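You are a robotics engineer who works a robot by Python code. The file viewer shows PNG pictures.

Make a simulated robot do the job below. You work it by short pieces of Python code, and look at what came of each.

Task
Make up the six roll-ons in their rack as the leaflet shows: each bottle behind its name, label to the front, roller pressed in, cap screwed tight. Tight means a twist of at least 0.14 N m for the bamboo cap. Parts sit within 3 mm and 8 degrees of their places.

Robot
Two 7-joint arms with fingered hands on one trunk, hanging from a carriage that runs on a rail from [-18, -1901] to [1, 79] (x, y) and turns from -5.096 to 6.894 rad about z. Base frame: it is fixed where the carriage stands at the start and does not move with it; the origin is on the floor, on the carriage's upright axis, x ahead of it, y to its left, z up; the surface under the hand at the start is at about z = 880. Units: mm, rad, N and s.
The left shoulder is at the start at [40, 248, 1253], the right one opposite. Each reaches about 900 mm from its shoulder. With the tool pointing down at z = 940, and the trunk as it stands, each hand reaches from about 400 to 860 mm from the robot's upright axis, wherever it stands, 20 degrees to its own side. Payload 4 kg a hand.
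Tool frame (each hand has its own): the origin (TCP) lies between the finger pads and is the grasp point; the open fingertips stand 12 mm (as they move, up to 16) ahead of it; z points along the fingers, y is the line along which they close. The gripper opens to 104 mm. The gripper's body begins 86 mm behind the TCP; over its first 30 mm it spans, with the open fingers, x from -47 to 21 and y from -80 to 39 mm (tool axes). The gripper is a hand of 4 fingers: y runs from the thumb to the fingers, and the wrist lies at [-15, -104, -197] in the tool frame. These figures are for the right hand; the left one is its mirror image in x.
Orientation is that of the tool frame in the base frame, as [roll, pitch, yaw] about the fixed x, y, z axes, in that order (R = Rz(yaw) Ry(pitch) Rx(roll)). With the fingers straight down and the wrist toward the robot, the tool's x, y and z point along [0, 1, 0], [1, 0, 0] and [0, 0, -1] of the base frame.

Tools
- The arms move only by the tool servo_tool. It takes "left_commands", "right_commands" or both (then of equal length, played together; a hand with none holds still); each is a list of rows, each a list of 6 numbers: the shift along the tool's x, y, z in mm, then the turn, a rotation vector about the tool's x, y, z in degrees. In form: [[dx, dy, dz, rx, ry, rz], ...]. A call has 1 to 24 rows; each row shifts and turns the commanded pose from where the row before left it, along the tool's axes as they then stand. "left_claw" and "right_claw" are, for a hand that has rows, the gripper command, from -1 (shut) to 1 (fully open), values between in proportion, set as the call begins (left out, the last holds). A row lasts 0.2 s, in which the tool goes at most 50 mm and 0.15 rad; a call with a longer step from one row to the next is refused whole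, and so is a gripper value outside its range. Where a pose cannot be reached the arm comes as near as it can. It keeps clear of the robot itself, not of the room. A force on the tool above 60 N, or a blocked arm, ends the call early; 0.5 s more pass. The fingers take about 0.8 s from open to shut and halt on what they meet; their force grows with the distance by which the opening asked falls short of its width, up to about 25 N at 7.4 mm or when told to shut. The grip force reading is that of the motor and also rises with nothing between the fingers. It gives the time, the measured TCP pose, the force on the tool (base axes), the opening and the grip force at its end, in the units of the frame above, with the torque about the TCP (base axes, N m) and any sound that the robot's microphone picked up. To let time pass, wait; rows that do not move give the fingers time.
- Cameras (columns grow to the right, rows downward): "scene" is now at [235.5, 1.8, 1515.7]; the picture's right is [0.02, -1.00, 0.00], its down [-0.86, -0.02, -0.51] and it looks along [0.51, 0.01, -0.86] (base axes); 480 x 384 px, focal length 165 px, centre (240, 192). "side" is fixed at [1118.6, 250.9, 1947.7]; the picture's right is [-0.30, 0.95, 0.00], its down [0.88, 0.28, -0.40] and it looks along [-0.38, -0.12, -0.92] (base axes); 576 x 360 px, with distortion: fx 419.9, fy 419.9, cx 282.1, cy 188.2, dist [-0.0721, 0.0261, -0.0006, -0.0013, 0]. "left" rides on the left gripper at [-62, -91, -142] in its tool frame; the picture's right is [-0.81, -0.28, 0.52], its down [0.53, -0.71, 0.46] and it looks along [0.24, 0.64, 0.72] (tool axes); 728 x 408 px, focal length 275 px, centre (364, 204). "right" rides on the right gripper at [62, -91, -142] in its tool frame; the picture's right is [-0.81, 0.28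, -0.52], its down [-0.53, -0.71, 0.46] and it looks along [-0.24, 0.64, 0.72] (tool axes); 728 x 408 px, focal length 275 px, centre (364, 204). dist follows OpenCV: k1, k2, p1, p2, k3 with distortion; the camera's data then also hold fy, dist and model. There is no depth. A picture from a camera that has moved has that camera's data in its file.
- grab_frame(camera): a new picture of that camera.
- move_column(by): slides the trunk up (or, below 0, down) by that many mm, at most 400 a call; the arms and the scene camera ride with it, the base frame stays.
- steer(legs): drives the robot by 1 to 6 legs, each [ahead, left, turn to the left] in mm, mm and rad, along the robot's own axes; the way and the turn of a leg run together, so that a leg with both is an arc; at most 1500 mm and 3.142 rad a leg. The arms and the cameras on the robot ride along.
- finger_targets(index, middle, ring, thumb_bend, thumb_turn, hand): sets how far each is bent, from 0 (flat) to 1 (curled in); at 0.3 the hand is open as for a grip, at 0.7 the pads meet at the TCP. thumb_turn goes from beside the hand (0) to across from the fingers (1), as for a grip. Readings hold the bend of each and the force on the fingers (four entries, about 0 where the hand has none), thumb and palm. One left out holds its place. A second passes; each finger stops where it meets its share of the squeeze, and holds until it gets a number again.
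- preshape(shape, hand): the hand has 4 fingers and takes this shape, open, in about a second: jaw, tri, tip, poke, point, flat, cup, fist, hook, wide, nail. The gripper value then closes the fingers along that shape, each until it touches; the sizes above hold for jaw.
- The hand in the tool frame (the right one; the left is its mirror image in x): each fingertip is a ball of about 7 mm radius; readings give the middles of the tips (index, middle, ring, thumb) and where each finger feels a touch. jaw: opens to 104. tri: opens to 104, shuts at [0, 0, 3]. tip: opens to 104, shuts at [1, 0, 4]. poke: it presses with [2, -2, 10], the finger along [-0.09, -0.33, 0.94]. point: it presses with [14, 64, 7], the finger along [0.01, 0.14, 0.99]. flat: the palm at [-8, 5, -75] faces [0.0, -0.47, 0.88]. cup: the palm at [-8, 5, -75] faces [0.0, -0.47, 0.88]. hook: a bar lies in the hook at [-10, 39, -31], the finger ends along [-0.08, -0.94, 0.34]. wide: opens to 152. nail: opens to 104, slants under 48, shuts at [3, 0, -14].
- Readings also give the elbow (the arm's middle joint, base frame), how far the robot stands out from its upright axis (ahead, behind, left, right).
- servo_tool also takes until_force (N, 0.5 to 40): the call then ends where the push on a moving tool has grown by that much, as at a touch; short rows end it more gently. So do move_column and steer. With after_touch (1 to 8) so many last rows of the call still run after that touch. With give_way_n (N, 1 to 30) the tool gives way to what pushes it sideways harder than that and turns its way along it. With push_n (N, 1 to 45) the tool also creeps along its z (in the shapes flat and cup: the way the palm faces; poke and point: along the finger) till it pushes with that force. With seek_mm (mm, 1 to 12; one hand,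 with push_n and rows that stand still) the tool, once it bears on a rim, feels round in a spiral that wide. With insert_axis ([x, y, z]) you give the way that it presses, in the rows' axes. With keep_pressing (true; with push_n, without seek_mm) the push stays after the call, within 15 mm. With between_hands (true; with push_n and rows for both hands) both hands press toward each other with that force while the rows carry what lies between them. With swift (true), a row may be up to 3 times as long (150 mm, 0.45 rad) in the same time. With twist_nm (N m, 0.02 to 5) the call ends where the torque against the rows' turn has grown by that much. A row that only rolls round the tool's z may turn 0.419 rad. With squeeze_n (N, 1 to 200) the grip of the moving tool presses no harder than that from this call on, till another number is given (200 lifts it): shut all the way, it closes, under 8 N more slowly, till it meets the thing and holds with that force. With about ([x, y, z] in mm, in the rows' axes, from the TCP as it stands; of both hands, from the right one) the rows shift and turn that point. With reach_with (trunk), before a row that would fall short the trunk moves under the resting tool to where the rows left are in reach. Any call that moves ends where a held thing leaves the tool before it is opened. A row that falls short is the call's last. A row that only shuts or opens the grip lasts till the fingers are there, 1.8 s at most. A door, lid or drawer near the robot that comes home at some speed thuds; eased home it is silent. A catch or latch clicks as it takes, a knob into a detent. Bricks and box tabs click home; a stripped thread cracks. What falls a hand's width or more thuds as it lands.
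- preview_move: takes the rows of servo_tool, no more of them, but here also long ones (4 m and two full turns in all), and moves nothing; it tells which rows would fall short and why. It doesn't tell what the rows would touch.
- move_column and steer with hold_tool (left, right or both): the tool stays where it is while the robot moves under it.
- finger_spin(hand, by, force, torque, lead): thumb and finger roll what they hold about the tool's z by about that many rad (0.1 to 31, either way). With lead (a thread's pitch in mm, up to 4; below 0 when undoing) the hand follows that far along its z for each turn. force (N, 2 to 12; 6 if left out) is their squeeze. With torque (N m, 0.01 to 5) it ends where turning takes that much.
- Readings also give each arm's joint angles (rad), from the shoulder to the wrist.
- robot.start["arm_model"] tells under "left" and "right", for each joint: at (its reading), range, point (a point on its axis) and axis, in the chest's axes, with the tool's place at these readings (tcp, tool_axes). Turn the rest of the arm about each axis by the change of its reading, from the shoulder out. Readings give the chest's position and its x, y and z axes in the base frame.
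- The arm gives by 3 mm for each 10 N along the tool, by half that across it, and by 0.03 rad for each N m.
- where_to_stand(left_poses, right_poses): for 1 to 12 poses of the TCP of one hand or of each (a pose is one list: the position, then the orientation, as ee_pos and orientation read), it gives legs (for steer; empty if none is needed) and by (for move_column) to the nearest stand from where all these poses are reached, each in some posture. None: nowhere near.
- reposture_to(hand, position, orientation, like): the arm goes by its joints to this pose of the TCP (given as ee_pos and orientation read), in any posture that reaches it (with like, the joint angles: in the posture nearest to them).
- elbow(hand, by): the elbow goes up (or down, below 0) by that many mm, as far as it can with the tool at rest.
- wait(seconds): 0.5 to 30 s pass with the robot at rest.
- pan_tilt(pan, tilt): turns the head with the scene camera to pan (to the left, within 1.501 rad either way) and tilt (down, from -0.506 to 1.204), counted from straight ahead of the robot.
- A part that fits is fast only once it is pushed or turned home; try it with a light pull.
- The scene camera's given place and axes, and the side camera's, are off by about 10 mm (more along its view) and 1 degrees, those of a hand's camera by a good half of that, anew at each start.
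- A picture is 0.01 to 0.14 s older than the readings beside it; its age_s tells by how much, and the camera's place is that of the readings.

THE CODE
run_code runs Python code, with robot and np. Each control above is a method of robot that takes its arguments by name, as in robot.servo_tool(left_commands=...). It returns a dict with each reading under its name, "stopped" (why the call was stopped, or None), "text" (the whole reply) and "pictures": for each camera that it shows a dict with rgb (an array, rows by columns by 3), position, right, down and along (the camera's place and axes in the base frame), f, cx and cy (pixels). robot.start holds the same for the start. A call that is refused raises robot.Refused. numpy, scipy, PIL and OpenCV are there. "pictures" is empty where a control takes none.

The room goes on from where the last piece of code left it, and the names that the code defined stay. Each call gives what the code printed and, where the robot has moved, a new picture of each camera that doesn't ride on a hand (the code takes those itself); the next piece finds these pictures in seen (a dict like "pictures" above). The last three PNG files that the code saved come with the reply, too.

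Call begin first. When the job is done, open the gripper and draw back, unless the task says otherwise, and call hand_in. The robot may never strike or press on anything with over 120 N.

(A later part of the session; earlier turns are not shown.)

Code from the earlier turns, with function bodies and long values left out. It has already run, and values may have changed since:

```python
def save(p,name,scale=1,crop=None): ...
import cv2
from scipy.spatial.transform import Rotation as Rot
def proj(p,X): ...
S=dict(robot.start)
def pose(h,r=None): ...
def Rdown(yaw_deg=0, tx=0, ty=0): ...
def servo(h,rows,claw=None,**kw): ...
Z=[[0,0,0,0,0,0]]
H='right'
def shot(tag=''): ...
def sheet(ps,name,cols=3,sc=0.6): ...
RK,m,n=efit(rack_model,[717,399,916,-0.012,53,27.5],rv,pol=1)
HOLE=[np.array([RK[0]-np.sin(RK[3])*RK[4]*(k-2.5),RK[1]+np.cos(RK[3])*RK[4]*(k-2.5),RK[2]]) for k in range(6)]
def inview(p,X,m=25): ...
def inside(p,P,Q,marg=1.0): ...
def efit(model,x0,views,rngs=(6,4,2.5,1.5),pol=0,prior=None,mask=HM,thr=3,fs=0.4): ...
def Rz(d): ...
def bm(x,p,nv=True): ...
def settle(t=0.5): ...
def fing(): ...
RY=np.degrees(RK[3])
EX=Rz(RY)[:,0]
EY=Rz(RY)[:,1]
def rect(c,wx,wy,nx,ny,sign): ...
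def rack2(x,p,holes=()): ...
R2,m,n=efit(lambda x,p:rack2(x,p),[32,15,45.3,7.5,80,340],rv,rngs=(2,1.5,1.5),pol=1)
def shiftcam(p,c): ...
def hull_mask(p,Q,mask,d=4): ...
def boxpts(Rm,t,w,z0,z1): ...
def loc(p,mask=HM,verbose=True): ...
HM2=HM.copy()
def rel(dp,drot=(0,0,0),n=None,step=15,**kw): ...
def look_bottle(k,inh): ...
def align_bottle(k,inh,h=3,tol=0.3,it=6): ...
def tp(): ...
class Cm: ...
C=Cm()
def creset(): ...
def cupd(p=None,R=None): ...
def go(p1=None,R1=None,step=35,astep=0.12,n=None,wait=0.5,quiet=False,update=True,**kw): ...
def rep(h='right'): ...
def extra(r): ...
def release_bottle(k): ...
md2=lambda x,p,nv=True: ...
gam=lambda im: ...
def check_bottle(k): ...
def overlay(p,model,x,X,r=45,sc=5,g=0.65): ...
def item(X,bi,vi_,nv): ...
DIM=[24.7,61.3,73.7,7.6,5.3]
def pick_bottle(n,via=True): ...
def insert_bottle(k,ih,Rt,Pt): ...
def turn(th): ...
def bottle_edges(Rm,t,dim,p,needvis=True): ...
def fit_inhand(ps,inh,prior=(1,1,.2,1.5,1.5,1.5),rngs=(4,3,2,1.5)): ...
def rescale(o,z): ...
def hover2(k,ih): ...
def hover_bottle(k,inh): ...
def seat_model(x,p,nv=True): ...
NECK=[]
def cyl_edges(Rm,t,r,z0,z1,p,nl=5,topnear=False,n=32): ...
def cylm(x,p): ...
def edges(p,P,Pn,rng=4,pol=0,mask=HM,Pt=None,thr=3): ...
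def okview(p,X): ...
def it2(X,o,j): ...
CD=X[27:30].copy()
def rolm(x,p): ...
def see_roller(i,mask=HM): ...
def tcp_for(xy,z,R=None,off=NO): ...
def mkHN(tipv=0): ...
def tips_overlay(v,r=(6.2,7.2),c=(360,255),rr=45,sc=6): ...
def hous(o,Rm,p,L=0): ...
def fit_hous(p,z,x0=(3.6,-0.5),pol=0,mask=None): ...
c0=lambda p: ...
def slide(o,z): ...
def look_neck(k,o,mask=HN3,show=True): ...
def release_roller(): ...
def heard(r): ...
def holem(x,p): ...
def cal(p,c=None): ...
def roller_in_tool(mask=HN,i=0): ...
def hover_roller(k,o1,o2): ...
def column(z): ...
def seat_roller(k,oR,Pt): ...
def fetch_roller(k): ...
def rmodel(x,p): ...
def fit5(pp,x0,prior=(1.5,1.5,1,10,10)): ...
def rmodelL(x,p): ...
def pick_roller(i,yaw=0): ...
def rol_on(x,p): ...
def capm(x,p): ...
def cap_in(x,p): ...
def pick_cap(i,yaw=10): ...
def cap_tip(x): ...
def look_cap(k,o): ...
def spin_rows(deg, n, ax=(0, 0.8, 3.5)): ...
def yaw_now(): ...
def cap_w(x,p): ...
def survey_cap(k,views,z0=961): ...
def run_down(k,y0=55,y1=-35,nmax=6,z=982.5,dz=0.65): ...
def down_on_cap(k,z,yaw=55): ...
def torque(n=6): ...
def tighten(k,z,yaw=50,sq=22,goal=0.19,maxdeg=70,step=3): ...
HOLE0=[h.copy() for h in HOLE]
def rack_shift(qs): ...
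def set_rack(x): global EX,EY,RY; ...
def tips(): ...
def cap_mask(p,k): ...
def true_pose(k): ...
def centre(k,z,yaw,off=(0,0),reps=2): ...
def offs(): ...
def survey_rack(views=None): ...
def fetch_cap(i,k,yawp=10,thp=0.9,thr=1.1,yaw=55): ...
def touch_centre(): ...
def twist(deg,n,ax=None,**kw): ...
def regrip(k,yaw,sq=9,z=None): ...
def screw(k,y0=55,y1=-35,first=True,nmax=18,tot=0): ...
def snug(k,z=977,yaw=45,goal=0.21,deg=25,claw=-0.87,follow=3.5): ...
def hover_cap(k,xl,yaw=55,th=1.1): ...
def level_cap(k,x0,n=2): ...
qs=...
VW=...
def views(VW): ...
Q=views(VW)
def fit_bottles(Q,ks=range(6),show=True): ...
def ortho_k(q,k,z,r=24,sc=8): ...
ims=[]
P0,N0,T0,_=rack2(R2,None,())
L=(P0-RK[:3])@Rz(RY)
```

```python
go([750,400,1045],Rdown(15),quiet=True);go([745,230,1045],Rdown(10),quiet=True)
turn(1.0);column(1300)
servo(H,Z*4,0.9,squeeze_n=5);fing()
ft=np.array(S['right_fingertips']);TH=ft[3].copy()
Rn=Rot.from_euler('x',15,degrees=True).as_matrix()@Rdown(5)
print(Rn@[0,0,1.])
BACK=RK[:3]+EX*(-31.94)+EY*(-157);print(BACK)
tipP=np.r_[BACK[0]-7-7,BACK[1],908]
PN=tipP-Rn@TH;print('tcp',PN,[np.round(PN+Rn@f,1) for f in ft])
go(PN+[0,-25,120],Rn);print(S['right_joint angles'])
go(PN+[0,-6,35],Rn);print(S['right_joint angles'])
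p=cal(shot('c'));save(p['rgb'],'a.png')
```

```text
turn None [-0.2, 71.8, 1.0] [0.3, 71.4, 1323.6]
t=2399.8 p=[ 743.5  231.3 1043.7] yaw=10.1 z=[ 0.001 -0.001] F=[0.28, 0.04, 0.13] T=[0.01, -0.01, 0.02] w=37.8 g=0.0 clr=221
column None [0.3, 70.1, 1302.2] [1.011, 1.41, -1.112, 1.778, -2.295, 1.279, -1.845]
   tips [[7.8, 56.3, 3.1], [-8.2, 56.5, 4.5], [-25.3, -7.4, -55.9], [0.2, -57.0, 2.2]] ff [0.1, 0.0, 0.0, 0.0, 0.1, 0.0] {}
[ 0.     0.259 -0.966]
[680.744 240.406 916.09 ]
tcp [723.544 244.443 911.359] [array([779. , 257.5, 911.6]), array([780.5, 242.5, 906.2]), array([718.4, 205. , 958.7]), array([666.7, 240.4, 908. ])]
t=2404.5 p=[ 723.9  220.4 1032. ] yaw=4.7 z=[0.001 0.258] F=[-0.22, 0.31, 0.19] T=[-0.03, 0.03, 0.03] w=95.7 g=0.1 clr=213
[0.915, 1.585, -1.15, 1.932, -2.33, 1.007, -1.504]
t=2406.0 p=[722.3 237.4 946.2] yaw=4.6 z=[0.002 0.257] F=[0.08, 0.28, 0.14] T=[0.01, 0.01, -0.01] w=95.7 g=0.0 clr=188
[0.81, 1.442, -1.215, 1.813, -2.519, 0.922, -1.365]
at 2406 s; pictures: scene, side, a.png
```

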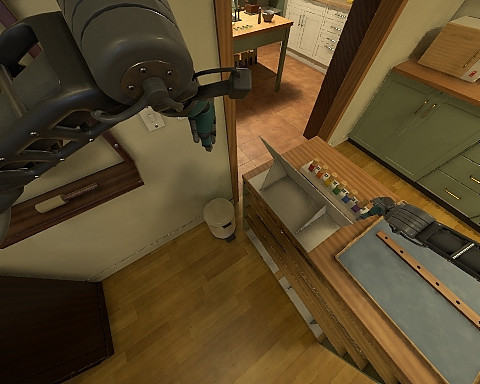

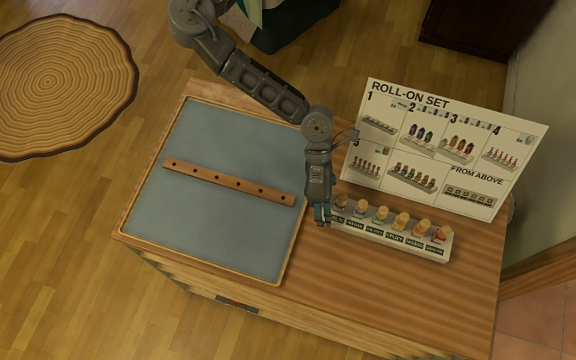

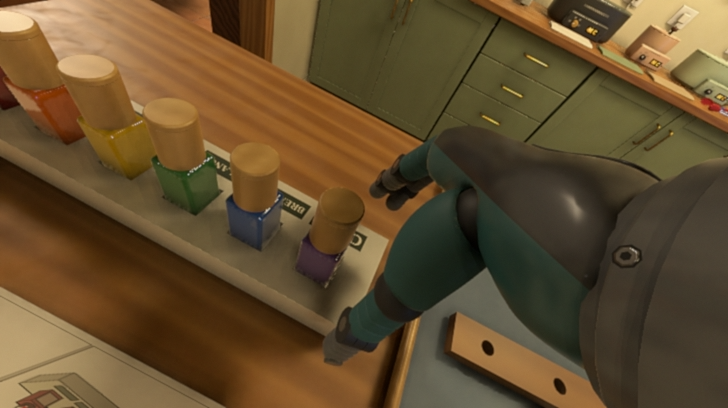

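```python
PN2=PN+[-2,-3,1.5]
r=go(PN2,Rn,step=5,until_force=2);fing()
def rack_est(qs):
    P0,N0,T0,_=rack2(R2,None,())
    def md3(x,p,nv=True):
        f=lambda L:(L-RK[:3])@Rz(x[2]).T+RK[:3]+[x[0],x[1],0]
        P=f(P0)
        if not nv: return (P,)
        v=np.ones(len(P),bool)
        for k in range(6): v&=~inside(p,P,boxpts(Rz(RY),f(HOLE[k]),26,0,72),3)
        return P,f(N0),f(T0),v
    x,m,n=efit(md3,[0,0,0],qs,rngs=(8,5,3,2),pol=1,mask=HM2)
    f=lambda L:(L-RK[:3])@Rz(x[2]).T+RK[:3]+[x[0],x[1],0]
    return np.round(f(HOLE[0])-HOLE0[0],1)[:2],np.round(f(HOLE[5])-HOLE0[5],1)[:2],round(m,2),n
p=cal(shot('c'));print(rack_est([p]));im0=p['rgb']
if not r['stopped'] and not S.get('right_touch'):
    for j in range(10):
        go(C.p+[1.2,0,0],quiet=True,update=False);print(j,np.round(C.p,1),pose(H)[0],S['right_ft_force'],S.get('right_touch'))
        if S.get('right_touch') and any(t is not None for t in S['right_touch']): break
p=cal(shot('c'));print(rack_est([p]));sheet([im0,p['rgb']],'a.png',2,1);fing()
```

```text
t=2408.4 p=[720.7 241.7 912.7] yaw=4.6 z=[0.002 0.257] F=[0.23, 0.04, 0.53] T=[0.05, 0.03, 0.01] w=95.7 g=0.0 clr=190
   tips [[7.8, 56.3, 3.1], [-8.2, 56.5, 4.5], [-25.3, -7.4, -55.9], [0.2, -57.0, 2.2]] ff [0.0, 0.0, 0.1, 0.1, 0.0, 0.0] {}
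(array([-2.8,  0.2]), array([1.8, 0.1]), np.float64(0.06), [12])
0 [722.5 241.5 912.8] [722.6 241.5 912.8] [0.4, -0.6, -0.1] None
1 [723.7 241.5 912.8] [724.4 240.1 914. ] [0.2, 0.4, -0.8] None
2 [724.9 241.5 912.8] [725.6 242.3 913.2] [-0.4, -0.5, -0.1] None
3 [726.1 241.5 912.8] [727.9 241.6 913. ] [0.1, -0.7, 0.2] None
4 [727.3 241.5 912.8] [727.5 242.5 912.8] [0.0, 0.3, -0.3] None
5 [728.5 241.5 912.8] [727.5 242.4 912.7] [-0.5, 0.8, 0.2] None
6 [729.7 241.5 912.8] [728.7 243.2 914. ] [-0.2, 0.4, -0.4] None
7 [730.9 241.5 912.8] [731.3 241.5 911.9] [-0.9, -0.2, 1.0] [None, None, None, [-0.8, -49.2, -5.9]]
(array([-3.6, -0.4]), array([ 0.5, -0.5]), np.float64(0.07), [12])
   tips [[7.8, 56.3, 3.1], [-8.2, 56.5, 4.5], [-25.3, -7.4, -55.9], [0.3, -57.3, 1.3]] ff [0.1, 0.1, 0.1, 0.1, 0.3, 0.1] {'right_touch': [None, None, None, [-0.8, -49.2, -5.9]]}
at 2416 s; pictures: scene, side, a.png
```

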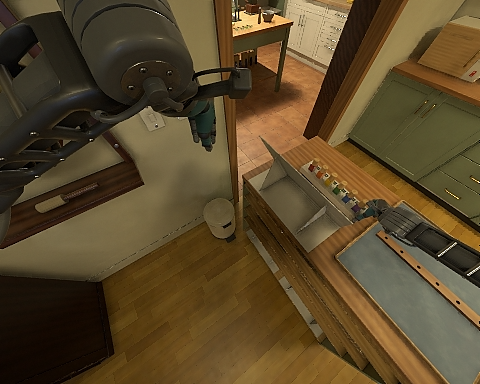

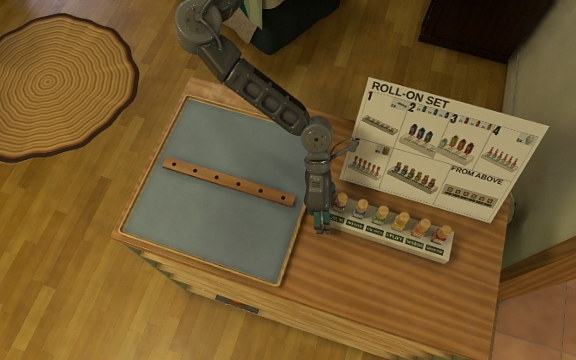

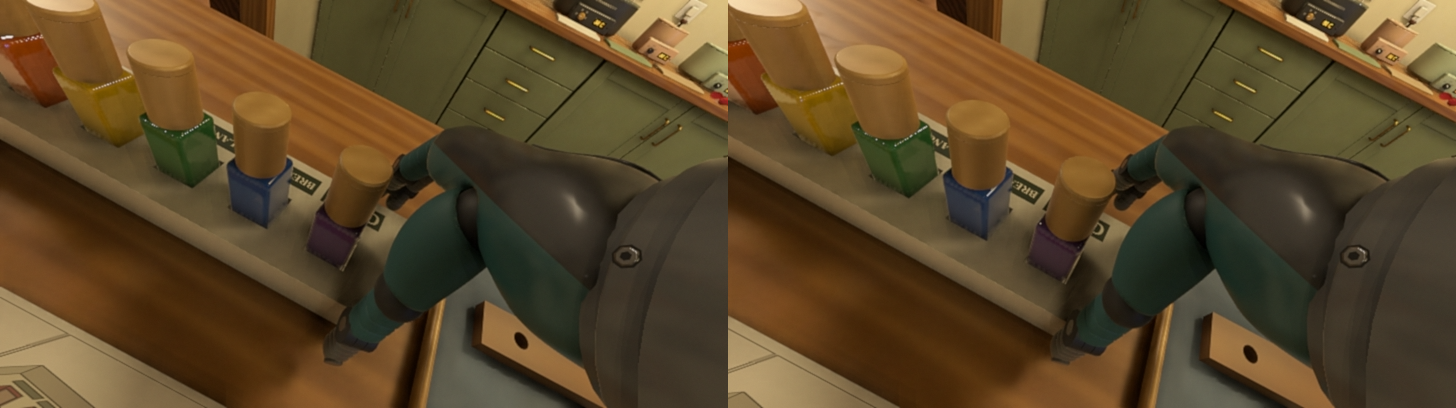

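```python
x0=C.p[0]
for j in range(7):
    go(C.p+[1.0,0,0],quiet=True,update=False);th=np.array(S['right_fingertips'])[3]
    adv=C.p[0]-x0+(th[1]+57.0)-0.15*abs(S['right_ft_force'][0])
    print(j,np.round(C.p,1),pose(H)[0],S['right_ft_force'],th,S.get('right_touch'),round(adv,1))
    if adv>3.3 or abs(S['right_ft_force'][0])>8: break
fing()
go(C.p+[-7,0,0],step=3,quiet=True);go(C.p+[0,-8,35],step=12,quiet=True);go(C.p+[0,-15,90],quiet=True)
servo(H,Z*3,-0.3);go([707,237,1040],Rdown(10),quiet=True)
qs=survey_rack([([707,237,1035],10),([740,260,1040],35),([770,300,1035],10),([770,360,1035],5),([760,430,1035],5),([760,470,1035],15)])
```

```text
0 [731.9 241.5 912.8] [729.6 242.  913.3] [-0.8, 0.1, -1.5] [  1.5 -56.6   1.5] [None, None, None, [-0.7, -48.8, -3.3]] 1.3
1 [732.9 241.5 912.8] [730.9 241.3 912.5] [-3.1, -0.2, 0.0] [  0.5 -56.4   1.4] [None, None, None, [0.6, -49.0, -4.6]] 2.1
2 [733.9 241.5 912.8] [732.4 241.1 911.9] [-2.9, -1.2, 1.0] [  0.3 -57.7   2. ] [None, None, None, [-0.2, -49.8, -5.9]] 1.9
3 [734.9 241.5 912.8] [732.9 241.5 913. ] [-4.5, 0.4, 0.8] [  0.1 -57.8   0.4] [None, None, None, [0.0, -51.3, -5.4]] 2.5
4 [735.9 241.5 912.8] [733.7 242.7 913. ] [-7.3, 0.0, 1.7] [ -0.5 -57.    2. ] [None, None, None, [-0.4, -51.1, -5.8]] 3.9
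   tips [[7.8, 56.3, 3.1], [-8.2, 56.5, 4.5], [-25.3, -7.4, -55.9], [-0.5, -57.0, 2.0]] ff [0.1, 0.0, 0.0, 0.0, 7.4, 0.0] {'right_touch': [None, None, None, [-0.4, -51.1, -5.8]]}
rack shift [ 0.802 -0.053 -0.001] 0.42 [70, 84, 150, 157, 122, 84]
total [-2.939 -0.873  0.   ] [-0.242 -0.922  0.   ]
at 2440 s; pictures: scene, side
```

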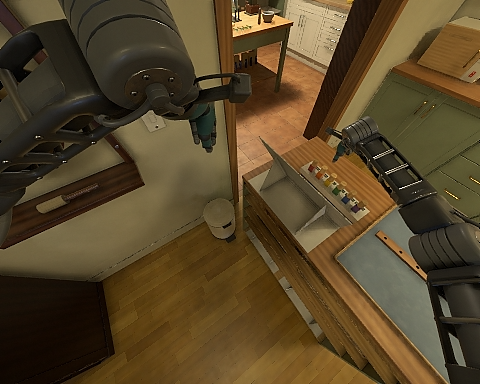

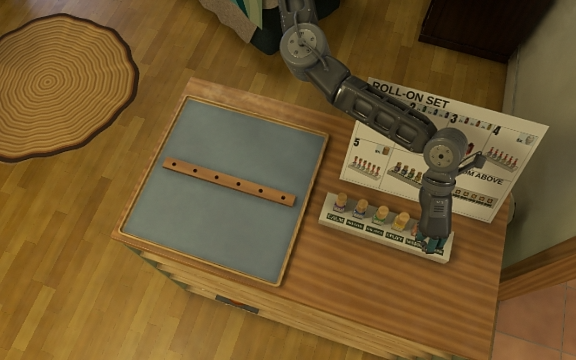

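```python
go([750,400,1045],Rdown(15),quiet=True);go([745,230,1045],Rdown(10),quiet=True)
servo(H,Z*4,0.9,squeeze_n=5)
go(PN+[0,-25,120],Rn,quiet=True);go(PN+[0,-6,35],Rn,quiet=True)
r=go(PN2+[2,0,0],Rn,step=5,until_force=2);assert not r['stopped']
go(C.p+[4,0,0],step=1.5,quiet=True,update=False)
log=[]
def push_log():
    r=servo(H,Z*3);F=np.array(r['right_ft_force']);th=np.array(S['right_fingertips'])[3]
    log.append((C.p[0],F[0]));print(np.round(C.p[0],1),pose(H)[0],F,th,S.get('right_touch'));return F
for j in range(13):
    go(C.p+[1.0,0,0],quiet=True,update=False,wait=0);F=push_log()
    if abs(F[0])>16: break
    Fs=-np.array(log)[:,1]
    if len(Fs)>3 and Fs[-1]>6 and Fs[-1]-Fs[-3]<1.2: print('sliding');break
p=cal(shot('c'));print(rack_est([p]));save(p['rgb'],'a.png')
```

```text
t=2450.0 p=[723.7 240.7 913.3] yaw=4.9 z=[-0.003  0.259] F=[0.02, 0.16, 0.02] T=[-0.03, 0.0, -0.01] w=96.7 g=0.0 clr=194
728.6 [727.5 240.9 913.9] [0.4 0.  0.6] [  0.2 -56.9   2.2] None
729.6 [728.8 240.5 914.7] [ 0.  -0.3 -0.5] [  0.2 -56.9   2.2] None
730.6 [730.2 240.8 914.5] [-0.1  0.2  0. ] [  0.2 -56.9   2.2] None
731.6 [731.4 240.4 913.7] [-1.5  0.2  1.4] [  0.5 -57.3   2.6] [None, None, None, [-1.2, -48.9, -2.9]]
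732.6 [731.6 240.5 913.3] [-2.2 -0.6  0. ] [ -0.5 -56.7   1.9] [None, None, None, [-0.8, -49.4, -4.2]]
733.6 [731.9 240.3 912. ] [-2.3  0.8 -1.2] [ -0.2 -56.7   1.7] [None, None, None, [0.7, -50.1, -3.7]]
734.6 [732.1 240.6 912.8] [-3.5  0.7 -0.7] [ -0.3 -57.1   1.7] [None, None, None, [0.1, -50.6, -2.8]]
735.6 [732.1 240.9 912.7] [-4.   0.5 -0.8] [ -0.3 -57.1   1.7] [None, None, None, [0.5, -51.0, -3.0]]
736.6 [732.4 241.  912.8] [-6.2  0.6  0.5] [  0.  -56.5   1.9] [None, None, None, [0.4, -50.5, -3.7]]
737.6 [734.  242.3 912.3] [-7.7 -0.5  1.4] [  0.2 -58.1   1.8] [None, None, None, [0.6, -51.5, -3.9]]
738.6 [734.2 242.5 912.2] [-8.8 -1.5  2. ] [  0.2 -58.1   1.8] [None, None, None, [-0.1, -52.7, -4.2]]
739.6 [733.9 241.  912.7] [-9.9 -0.5  1.1] [  0.2 -58.1   1.8] [None, None, None, [-0.4, -52.3, -3.6]]
740.6 [735.3 241.4 912.8] [-9.4  0.   1.2] [  0.2 -58.1   1.8] [None, None, None, [0.1, -52.3, -4.3]]
sliding
numpy/_core/fromnumeric.py:3860: RuntimeWarning: Mean of empty slice.
  return _methods._mean(a, axis=axis, dtype=dtype,
numpy/_core/_methods.py:144: RuntimeWarning: invalid value encountered in scalar divide
  ret = ret.dtype.type(ret / rcount)
(array([  74.8, 1754.3]), array([  74.2, 1754.3]), np.float64(nan), [0])
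at 2468 s; pictures: scene, side, a.png
```

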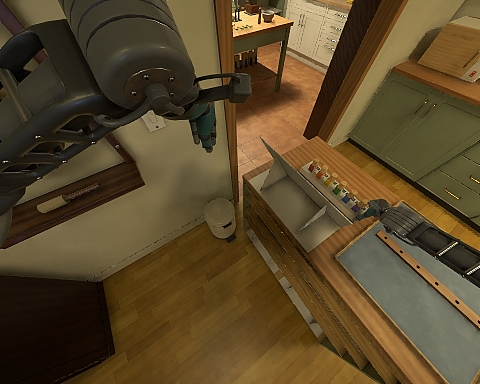

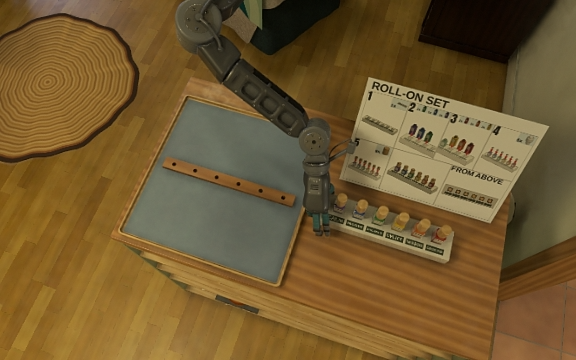

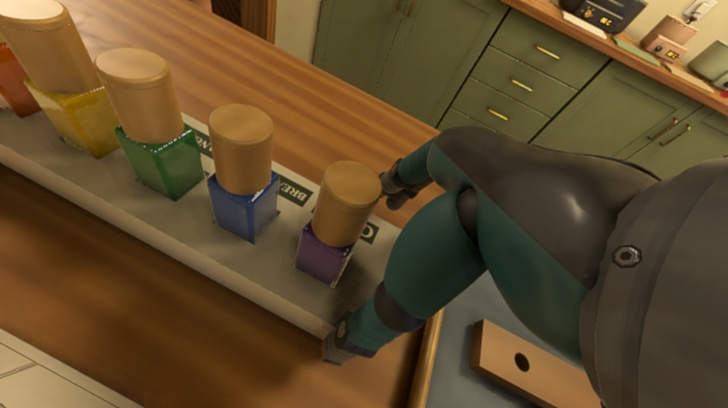

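```python
for j in range(4):
    go(C.p+[0.9,0,0],quiet=True,update=False,wait=0);F=push_log()
    cx=pose(H)[0][0]+S['right_touch'][3][1];print('   contact x',round(cx,1))
    if abs(F[0])>16 or (j>=2 and abs(F[0])<11): break
go(C.p+[-16,0,0],step=3,quiet=True,update=False);go(C.p+[0,-8,35],step=12,quiet=True);go(C.p+[0,-15,90],quiet=True)
servo(H,Z*3,-0.3);go([707,237,1040],Rdown(10),quiet=True)
qs=survey_rack([([707,237,1035],10),([740,260,1040],35),([770,300,1035],10),([770,360,1035],5),([760,430,1035],5),([760,470,1035],15)])
```

```text
741.5 [736.2 242.2 913.5] [-9.9 -0.4  2.6] [  0.1 -59.1   0.7] [None, None, None, [0.1, -52.1, -4.5]]
   contact x 684.1
742.4 [736.8 241.4 912.9] [-9.2 -1.8  2. ] [ -0.3 -58.8   0.7] [None, None, None, [-0.1, -51.7, -3.5]]
   contact x 685.1
743.3 [736.9 241.4 912.8] [-10.   -1.4   2.7] [ -0.3 -58.8   0.7] [None, None, None, [-0.8, -52.0, -4.7]]
   contact x 684.9
rack shift [0.061 0.873 0.648] 0.35 [54, 81, 148, 52, 108, 102]
total [-1.409 -0.026  0.   ] [-1.65  -0.023  0.   ]
at 2489 s; pictures: scene, side
```

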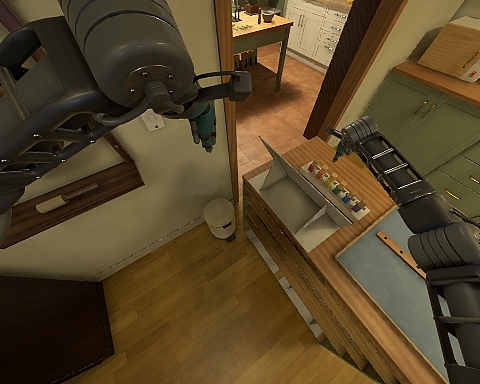

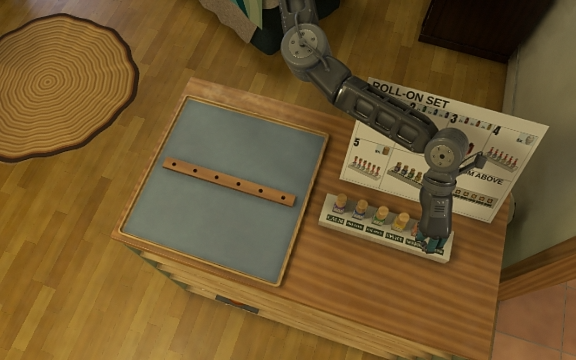

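```python
qs=survey_rack([([760,470,1035],15),([760,430,1035],5),([770,395,1030],0),([770,360,1035],5),([770,330,1025],-5),([770,300,1035],10),([740,260,1040],35),([730,250,1030],0),([707,237,1035],10),([707,200,1030],10)])
for q in qs: print(rack_est([q]))
Q=[loc(q,HM2,False) for q in qs]
ims=[]
for k in range(6):
    X=np.r_[HOLE[k][:2],970];vs=[q for q in Q if inview(q,X,35) and np.linalg.norm(q['position']-X)<300]
    x,m,n=efit(cap_w,[*NECK[k][:2],955.5,0,0],vs,rngs=(3,2,1.5),prior=[3,3,4,.3,.3],mask=HM2);print('cap',k,x[:2]-HOLE[k][:2],x[2:],round(m,2),n)
    vs.sort(key=lambda q:np.linalg.norm((q['position']-X)[:2]))
    for q in (vs[0],vs[-1]): ims.append(overlay(q,cap_w,[*HOLE[k][:2],955.3,0,0],np.r_[HOLE[k][:2],960],48,4))
sheet(ims,'a.png',4,1)
```

```text
rack shift [ 0.652 -0.179  0.153] 0.43 [97, 117, 140, 152, 148, 100, 82, 74, 68, 57]
total [-0.411 -0.209  0.   ] [-1.343 -0.198  0.   ]
(array([-1.1, -0.2]), array([-1.1, -0.2]), np.float64(0.07), [97])
(array([-1.5, -0.1]), array([-2. , -0.1]), np.float64(0.09), [120])
(array([ 0.5, -0.2]), array([ 0.2, -0.2]), np.float64(0.09), [150])
(array([-0.3,  0.2]), array([-0.8,  0.2]), np.float64(0.1), [159])
(array([-1. ,  0.7]), array([-1.4,  0.7]), np.float64(0.18), [175])
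(array([0.8, 0.2]), array([0.2, 0.2]), np.float64(0.08), [149])
(array([-0.2, -0.4]), array([-0.8, -0.4]), np.float64(0.14), [80])
(array([-0.9, -0.2]), array([-1.7, -0.2]), np.float64(0.07), [74])
(array([0.5, 0. ]), array([-0.1,  0. ]), np.float64(0.1), [68])
(array([-0.6, -0.7]), array([-1.7, -0.6]), np.float64(0.06), [59])
cap 0 [-1.117  0.43 ] [955.307   0.127   1.37 ] 0.23 [18, 43, 38, 45, 41]
cap 1 [-1.048  0.44 ] [954.278  -1.138   2.664] 0.32 [14, 36, 36, 39, 43, 42, 43]
cap 2 [-0.594  0.553] [953.938  -1.186   2.146] 0.36 [29, 31, 29, 44, 22, 39, 40, 41, 41]
cap 3 [-0.968 -0.68 ] [955.581  -1.438   1.788] 0.32 [39, 36, 20, 21, 36, 17, 41, 36, 43, 42]
cap 4 [-0.201  0.222] [954.321  -0.131   1.345] 0.3 [34, 38, 26, 20, 35, 12]
cap 5 [-0.743 -0.348] [952.39   -1.418   3.192] 0.39 [33, 38, 24, 15]
at 2503 s; pictures: scene, side, a.png
```

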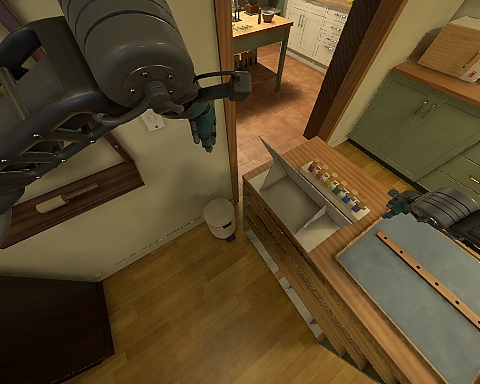

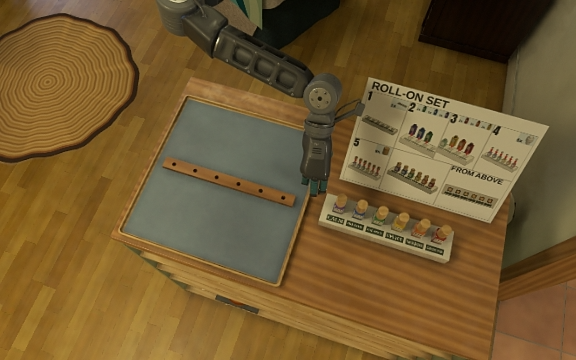

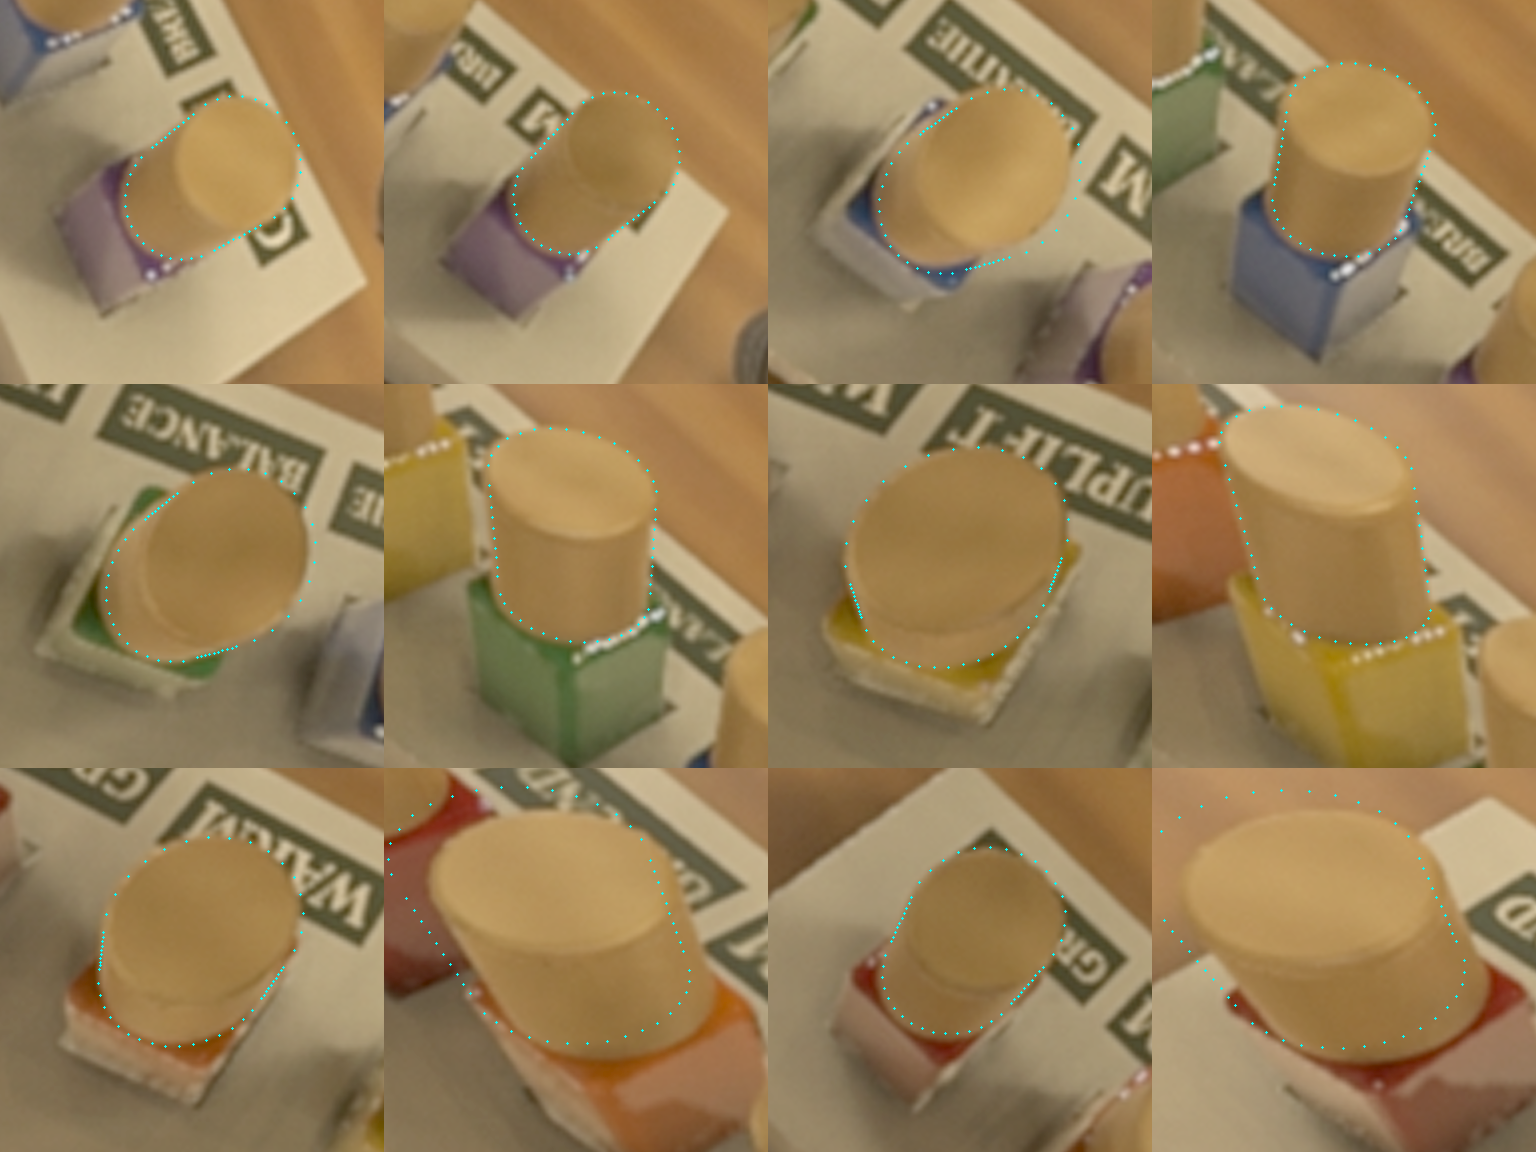

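```python
go([760,170,1050],Rdown(20),quiet=True)
fr=[]
for P,yw in (([880,230,1020],70),([900,330,1010],85)):
    try:
        go(P,Rdown(yw));fr.append(cal(shot('f')))
    except RuntimeError as ex: print(str(ex)[:300])
def front(q,sc=4):
    ys=-170+(np.arange(340*sc)+.5)/sc;zs=995-(np.arange(90*sc)+.5)/sc
    Y,Zz=np.meshgrid(ys,zs);P=np.r_[RK[:2],0]+EX*12.4+Y.reshape(-1,1)*EY+Zz.reshape(-1,1)*np.array([0,0,1.])
    uv=proj(q,P).reshape(*Y.shape,2).astype(np.float32);return cv2.remap(q['rgb'],uv[...,0],uv[...,1],cv2.INTER_CUBIC)
if fr:
    sheet([q['rgb'] for q in fr],'a.png',len(fr),1);sheet([front(q) for q in fr],'b.png',1,1)
```

```text
right hand would fall short: row 8 (row 8: joint 1 at its end (1 is at the shoulder); short by 4.0 mm and 0.035 rad; another posture of the arm reaches the last pose; with reach_with the robot looks for a place from which the rows are in reach)
right fingertips at the last pose, as now bent (base fr
right hand would fall short: row 8, 9, 10 (row 8: joint 1 at its end (1 is at the shoulder); short by 21.0 mm and 0.105 rad; no clear posture reaches the last pose from here; with reach_with the robot looks for a place from which the rows are in reach)
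right fingertips at the last pose, as now bent
at 2504 s; pictures: scene, side
```

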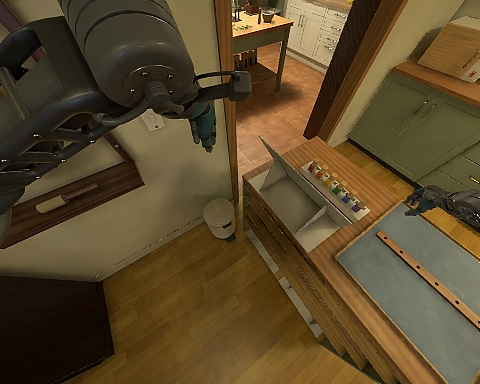

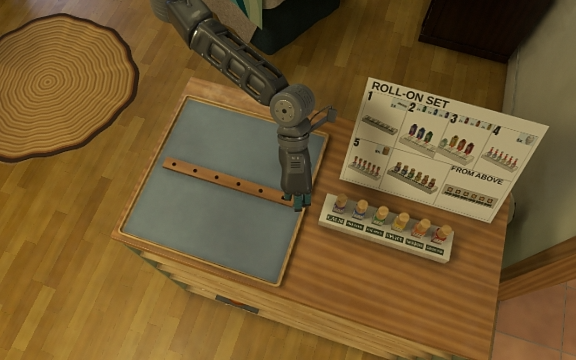

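```python
turn(1.25)
fr=[]
for P,yw in (([860,240,1030],55),([870,330,1030],55),([860,410,1030],55)):
    try:
        go(P,Rdown(yw));fr.append(cal(shot('f')))
    except RuntimeError as ex: print(str(ex)[:200])
if fr:
    sheet([q['rgb'] for q in fr],'a.png',2,1);sheet([front(q) for q in fr],'b.png',1,1)
```

```text
turn None [-0.3, 72.4, 1.241] [2.0, 70.9, 1304.3]
t=2507.1 p=[ 760.1  165.  1048.9] yaw=19.7 z=[0.005 0.001] F=[0.0, -0.01, 0.0] T=[0.02, -0.03, 0.0] w=35.6 g=0.2 clr=274
t=2510.8 p=[ 858.9  239.6 1030. ] yaw=54.9 z=[0.003 0.002] F=[-0.01, 0.04, -0.03] T=[0.0, 0.03, 0.02] w=35.6 g=0.0 clr=325
t=2512.4 p=[ 870.3  331.1 1028.2] yaw=55.0 z=[0. 0.] F=[-0.21, -0.06, 0.45] T=[-0.02, 0.02, 0.0] w=35.6 g=0.1 clr=282
t=2514.6 p=[ 860.1  412.1 1029.1] yaw=55.0 z=[ 0.    -0.001] F=[0.15, 0.05, 0.06] T=[0.0, 0.01, -0.02] w=35.6 g=0.1 clr=251
at 2515 s; pictures: scene, side, a.png, b.png
```

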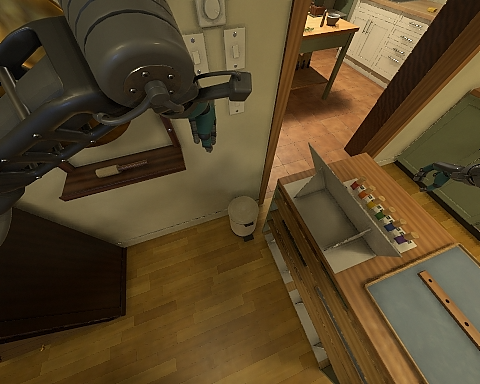

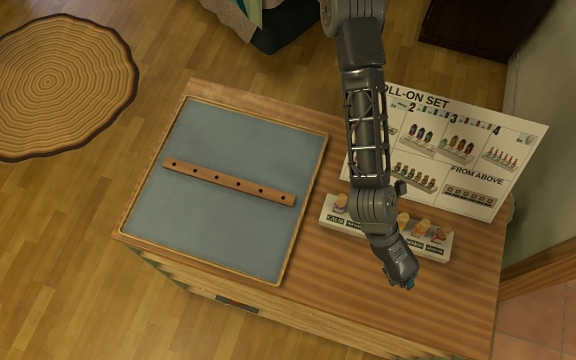

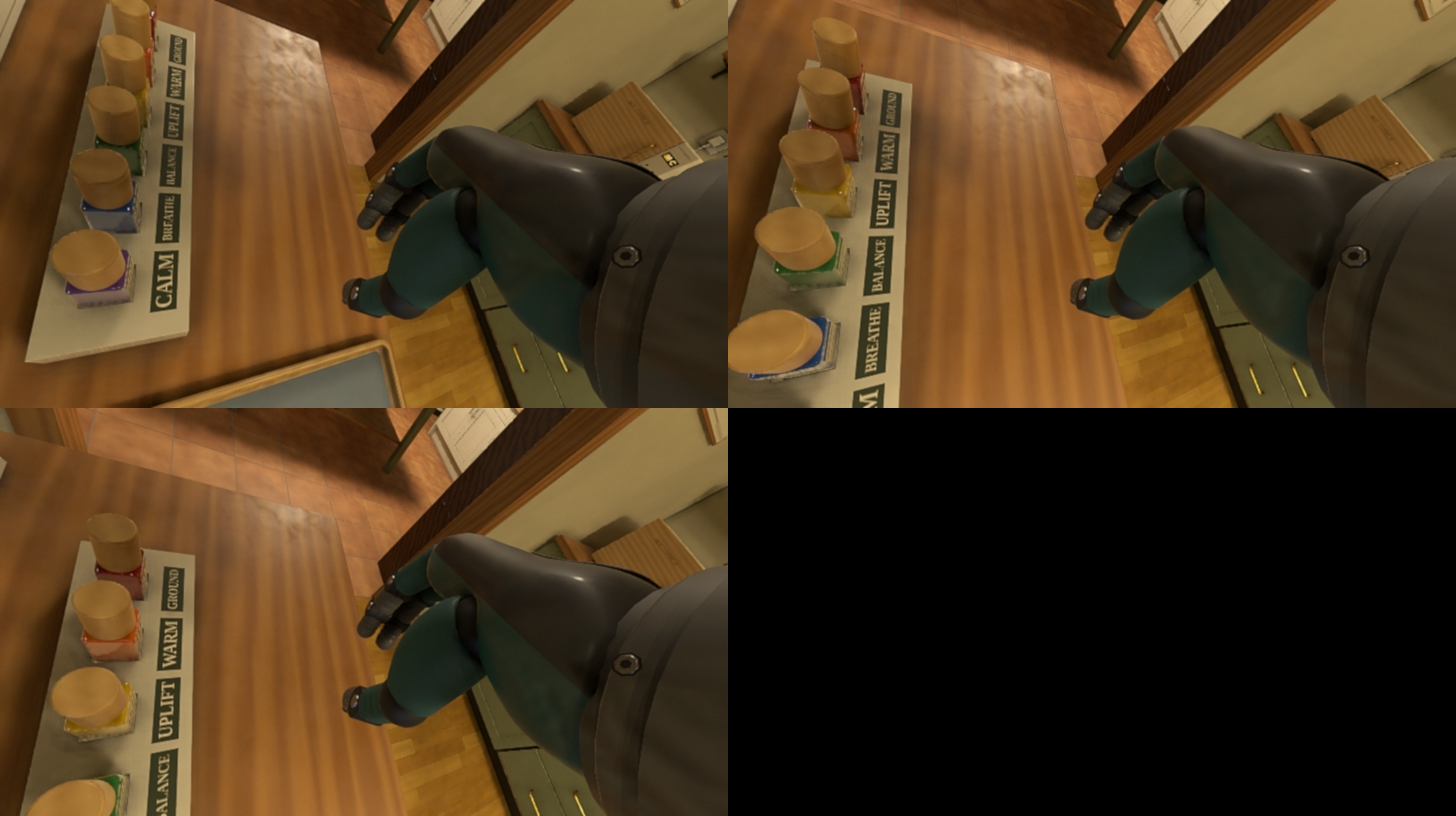

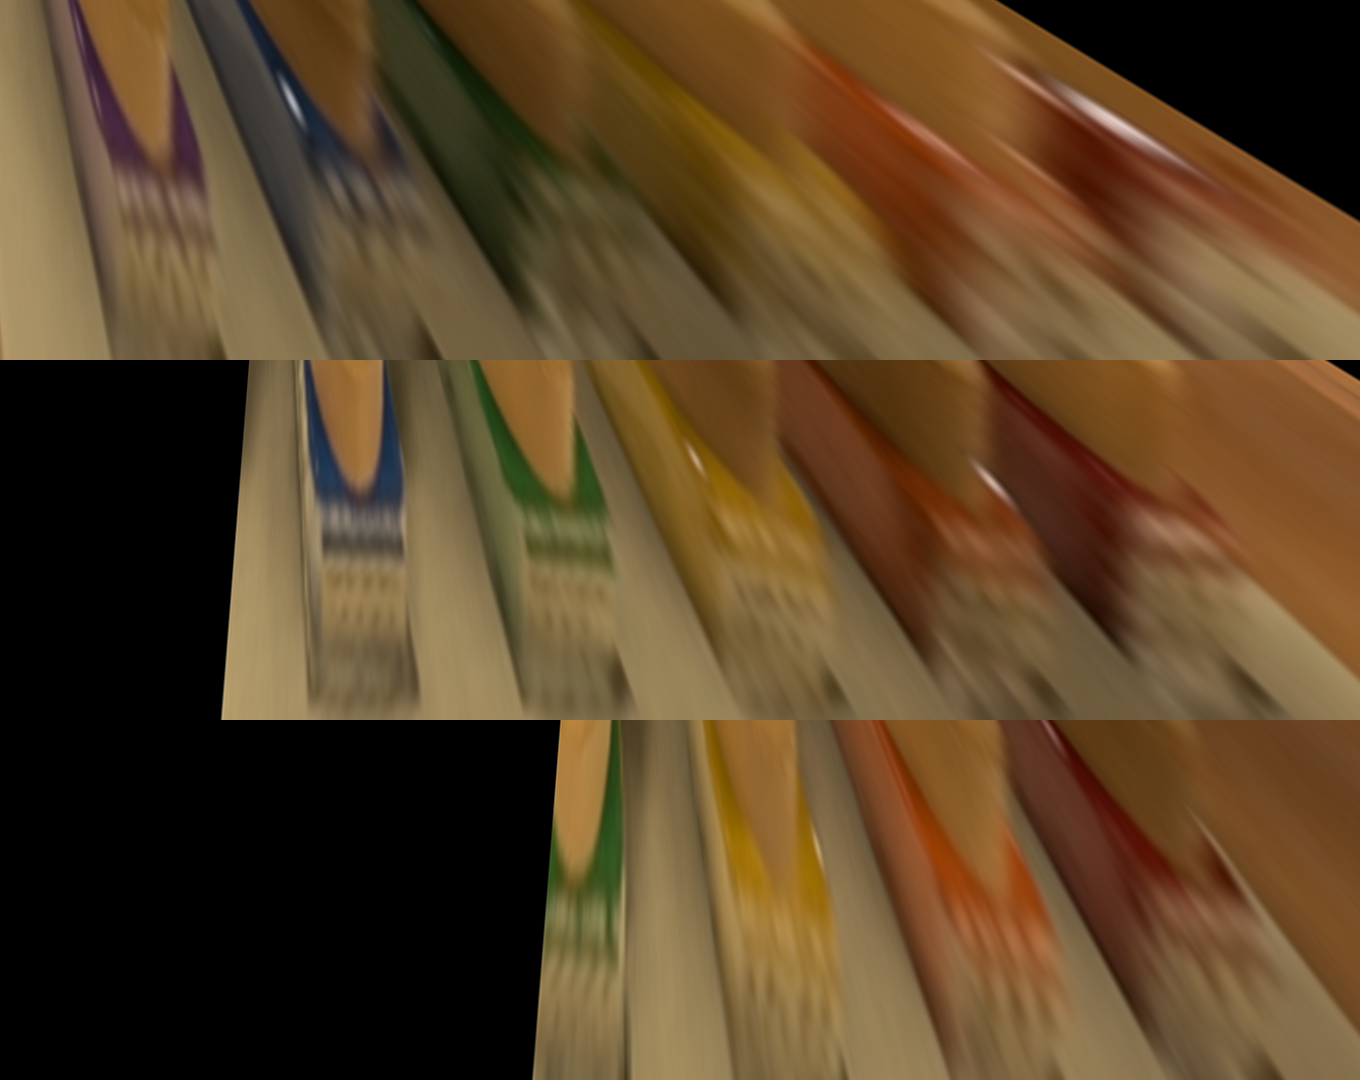

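```python
go([850,260,1060],Rdown(45),quiet=True);go([770,120,1070],Rdown(15),quiet=True);turn(0.8)
go([690,-30,1090],Rdown(5));servo(H,Z*5,1.0,squeeze_n=200);rep()
print('left',pose('left'),S['left_gripper_width'],S['left_ft_force'])
p=robot.grab_frame(camera='side')['pictures']['side'];p0=robot.start['pictures']['side']
a=cv2.resize(p['rgb'][60:290,300:560],None,fx=3,fy=3,interpolation=cv2.INTER_CUBIC);b=cv2.resize(p0['rgb'][60:290,300:560],None,fx=3,fy=3,interpolation=cv2.INTER_CUBIC)
sheet([b,a],'a.png',2,1);sheet([p0['rgb'],p['rgb']],'b.png',2,1.3)
```

```text
turn None [-2.2, 73.2, 0.804] [2.0, 70.9, 1304.8]
t=2523.2 p=[ 768.3  120.4 1068.1] yaw=14.9 z=[-0.002 -0.005] F=[-0.53, -0.11, -0.09] T=[0.03, 0.0, -0.02] w=35.6 g=0.2 clr=306
t=2525.2 p=[ 689.2  -30.9 1091. ] yaw=5.1 z=[0.001 0.002] F=[-0.12, -0.11, 0.22] T=[-0.02, -0.03, -0.01] w=35.6 g=0.1 clr=368
t=2531.5 p=[ 689.3  -30.8 1091.1] yaw=5.1 z=[0.001 0.002] F=[0.05, -0.06, 0.0] T=[0.02, 0.0, 0.01] w=94.9 g=0.1 clr=368
left (array([ 318.7,  484.9, 1325.1]), array([[-0.717,  0.697,  0.   ],
       [ 0.697,  0.717,  0.   ],
       [ 0.   ,  0.001, -1.   ]])) 5.7 [-0.8, -0.3, 0.8]
at 2532 s; pictures: scene, side, a.png, b.png
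```

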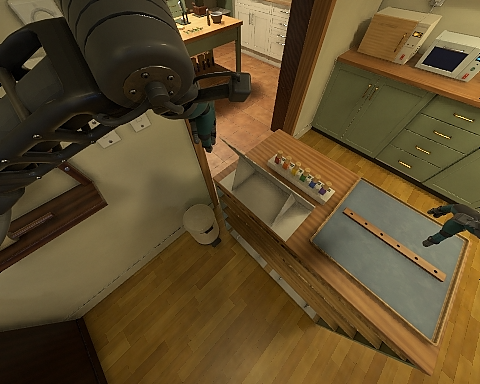

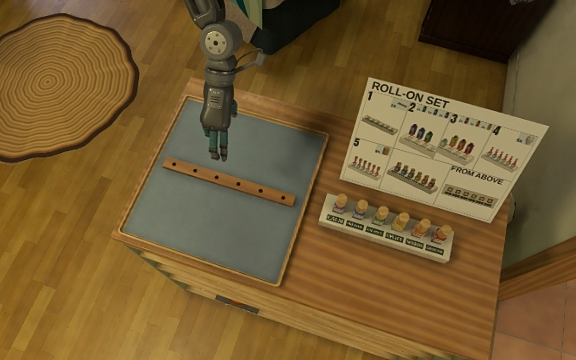

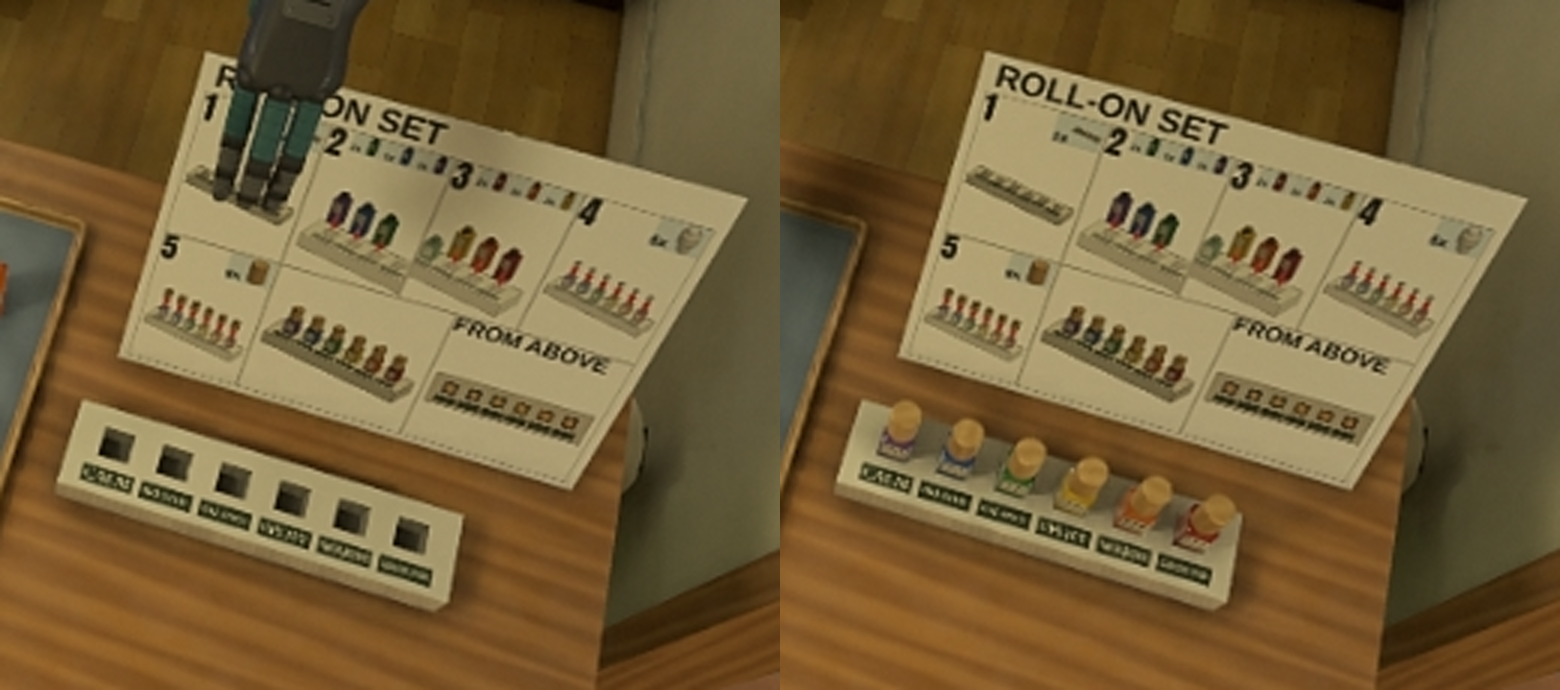

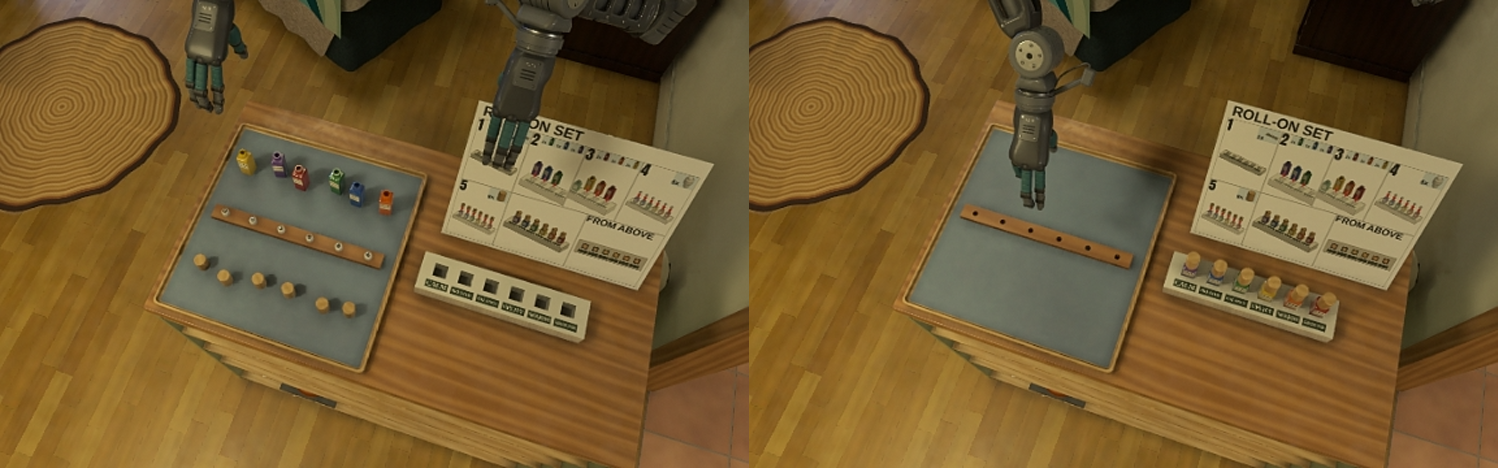

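```python
r=robot.servo_tool(left_commands=[[0,0,0,0,0,0]]*5,left_claw=1.0)
print(r['stopped'],r['left_gripper_width'],r['left_ft_force'],r['right_gripper_width'])
```

```text
None 97.9 [-0.2, 0.2, 0.1] 94.9
at 2540 s; pictures: scene, side
```

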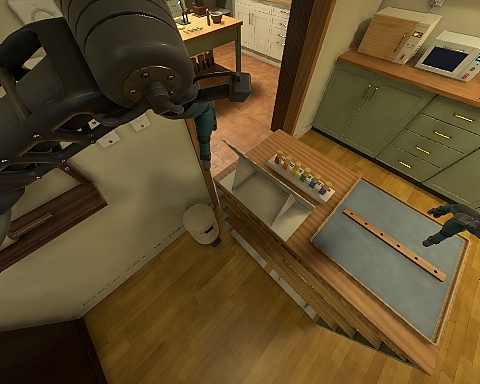

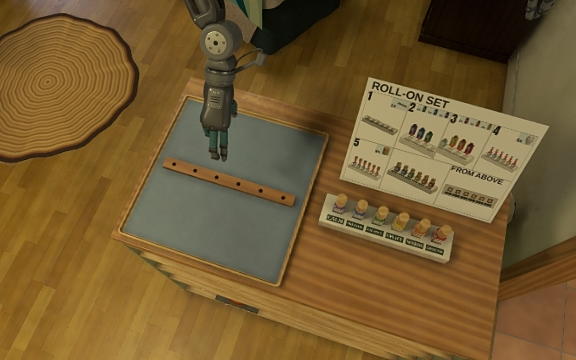

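Request:
hand_in()

```text
Handed in.
```

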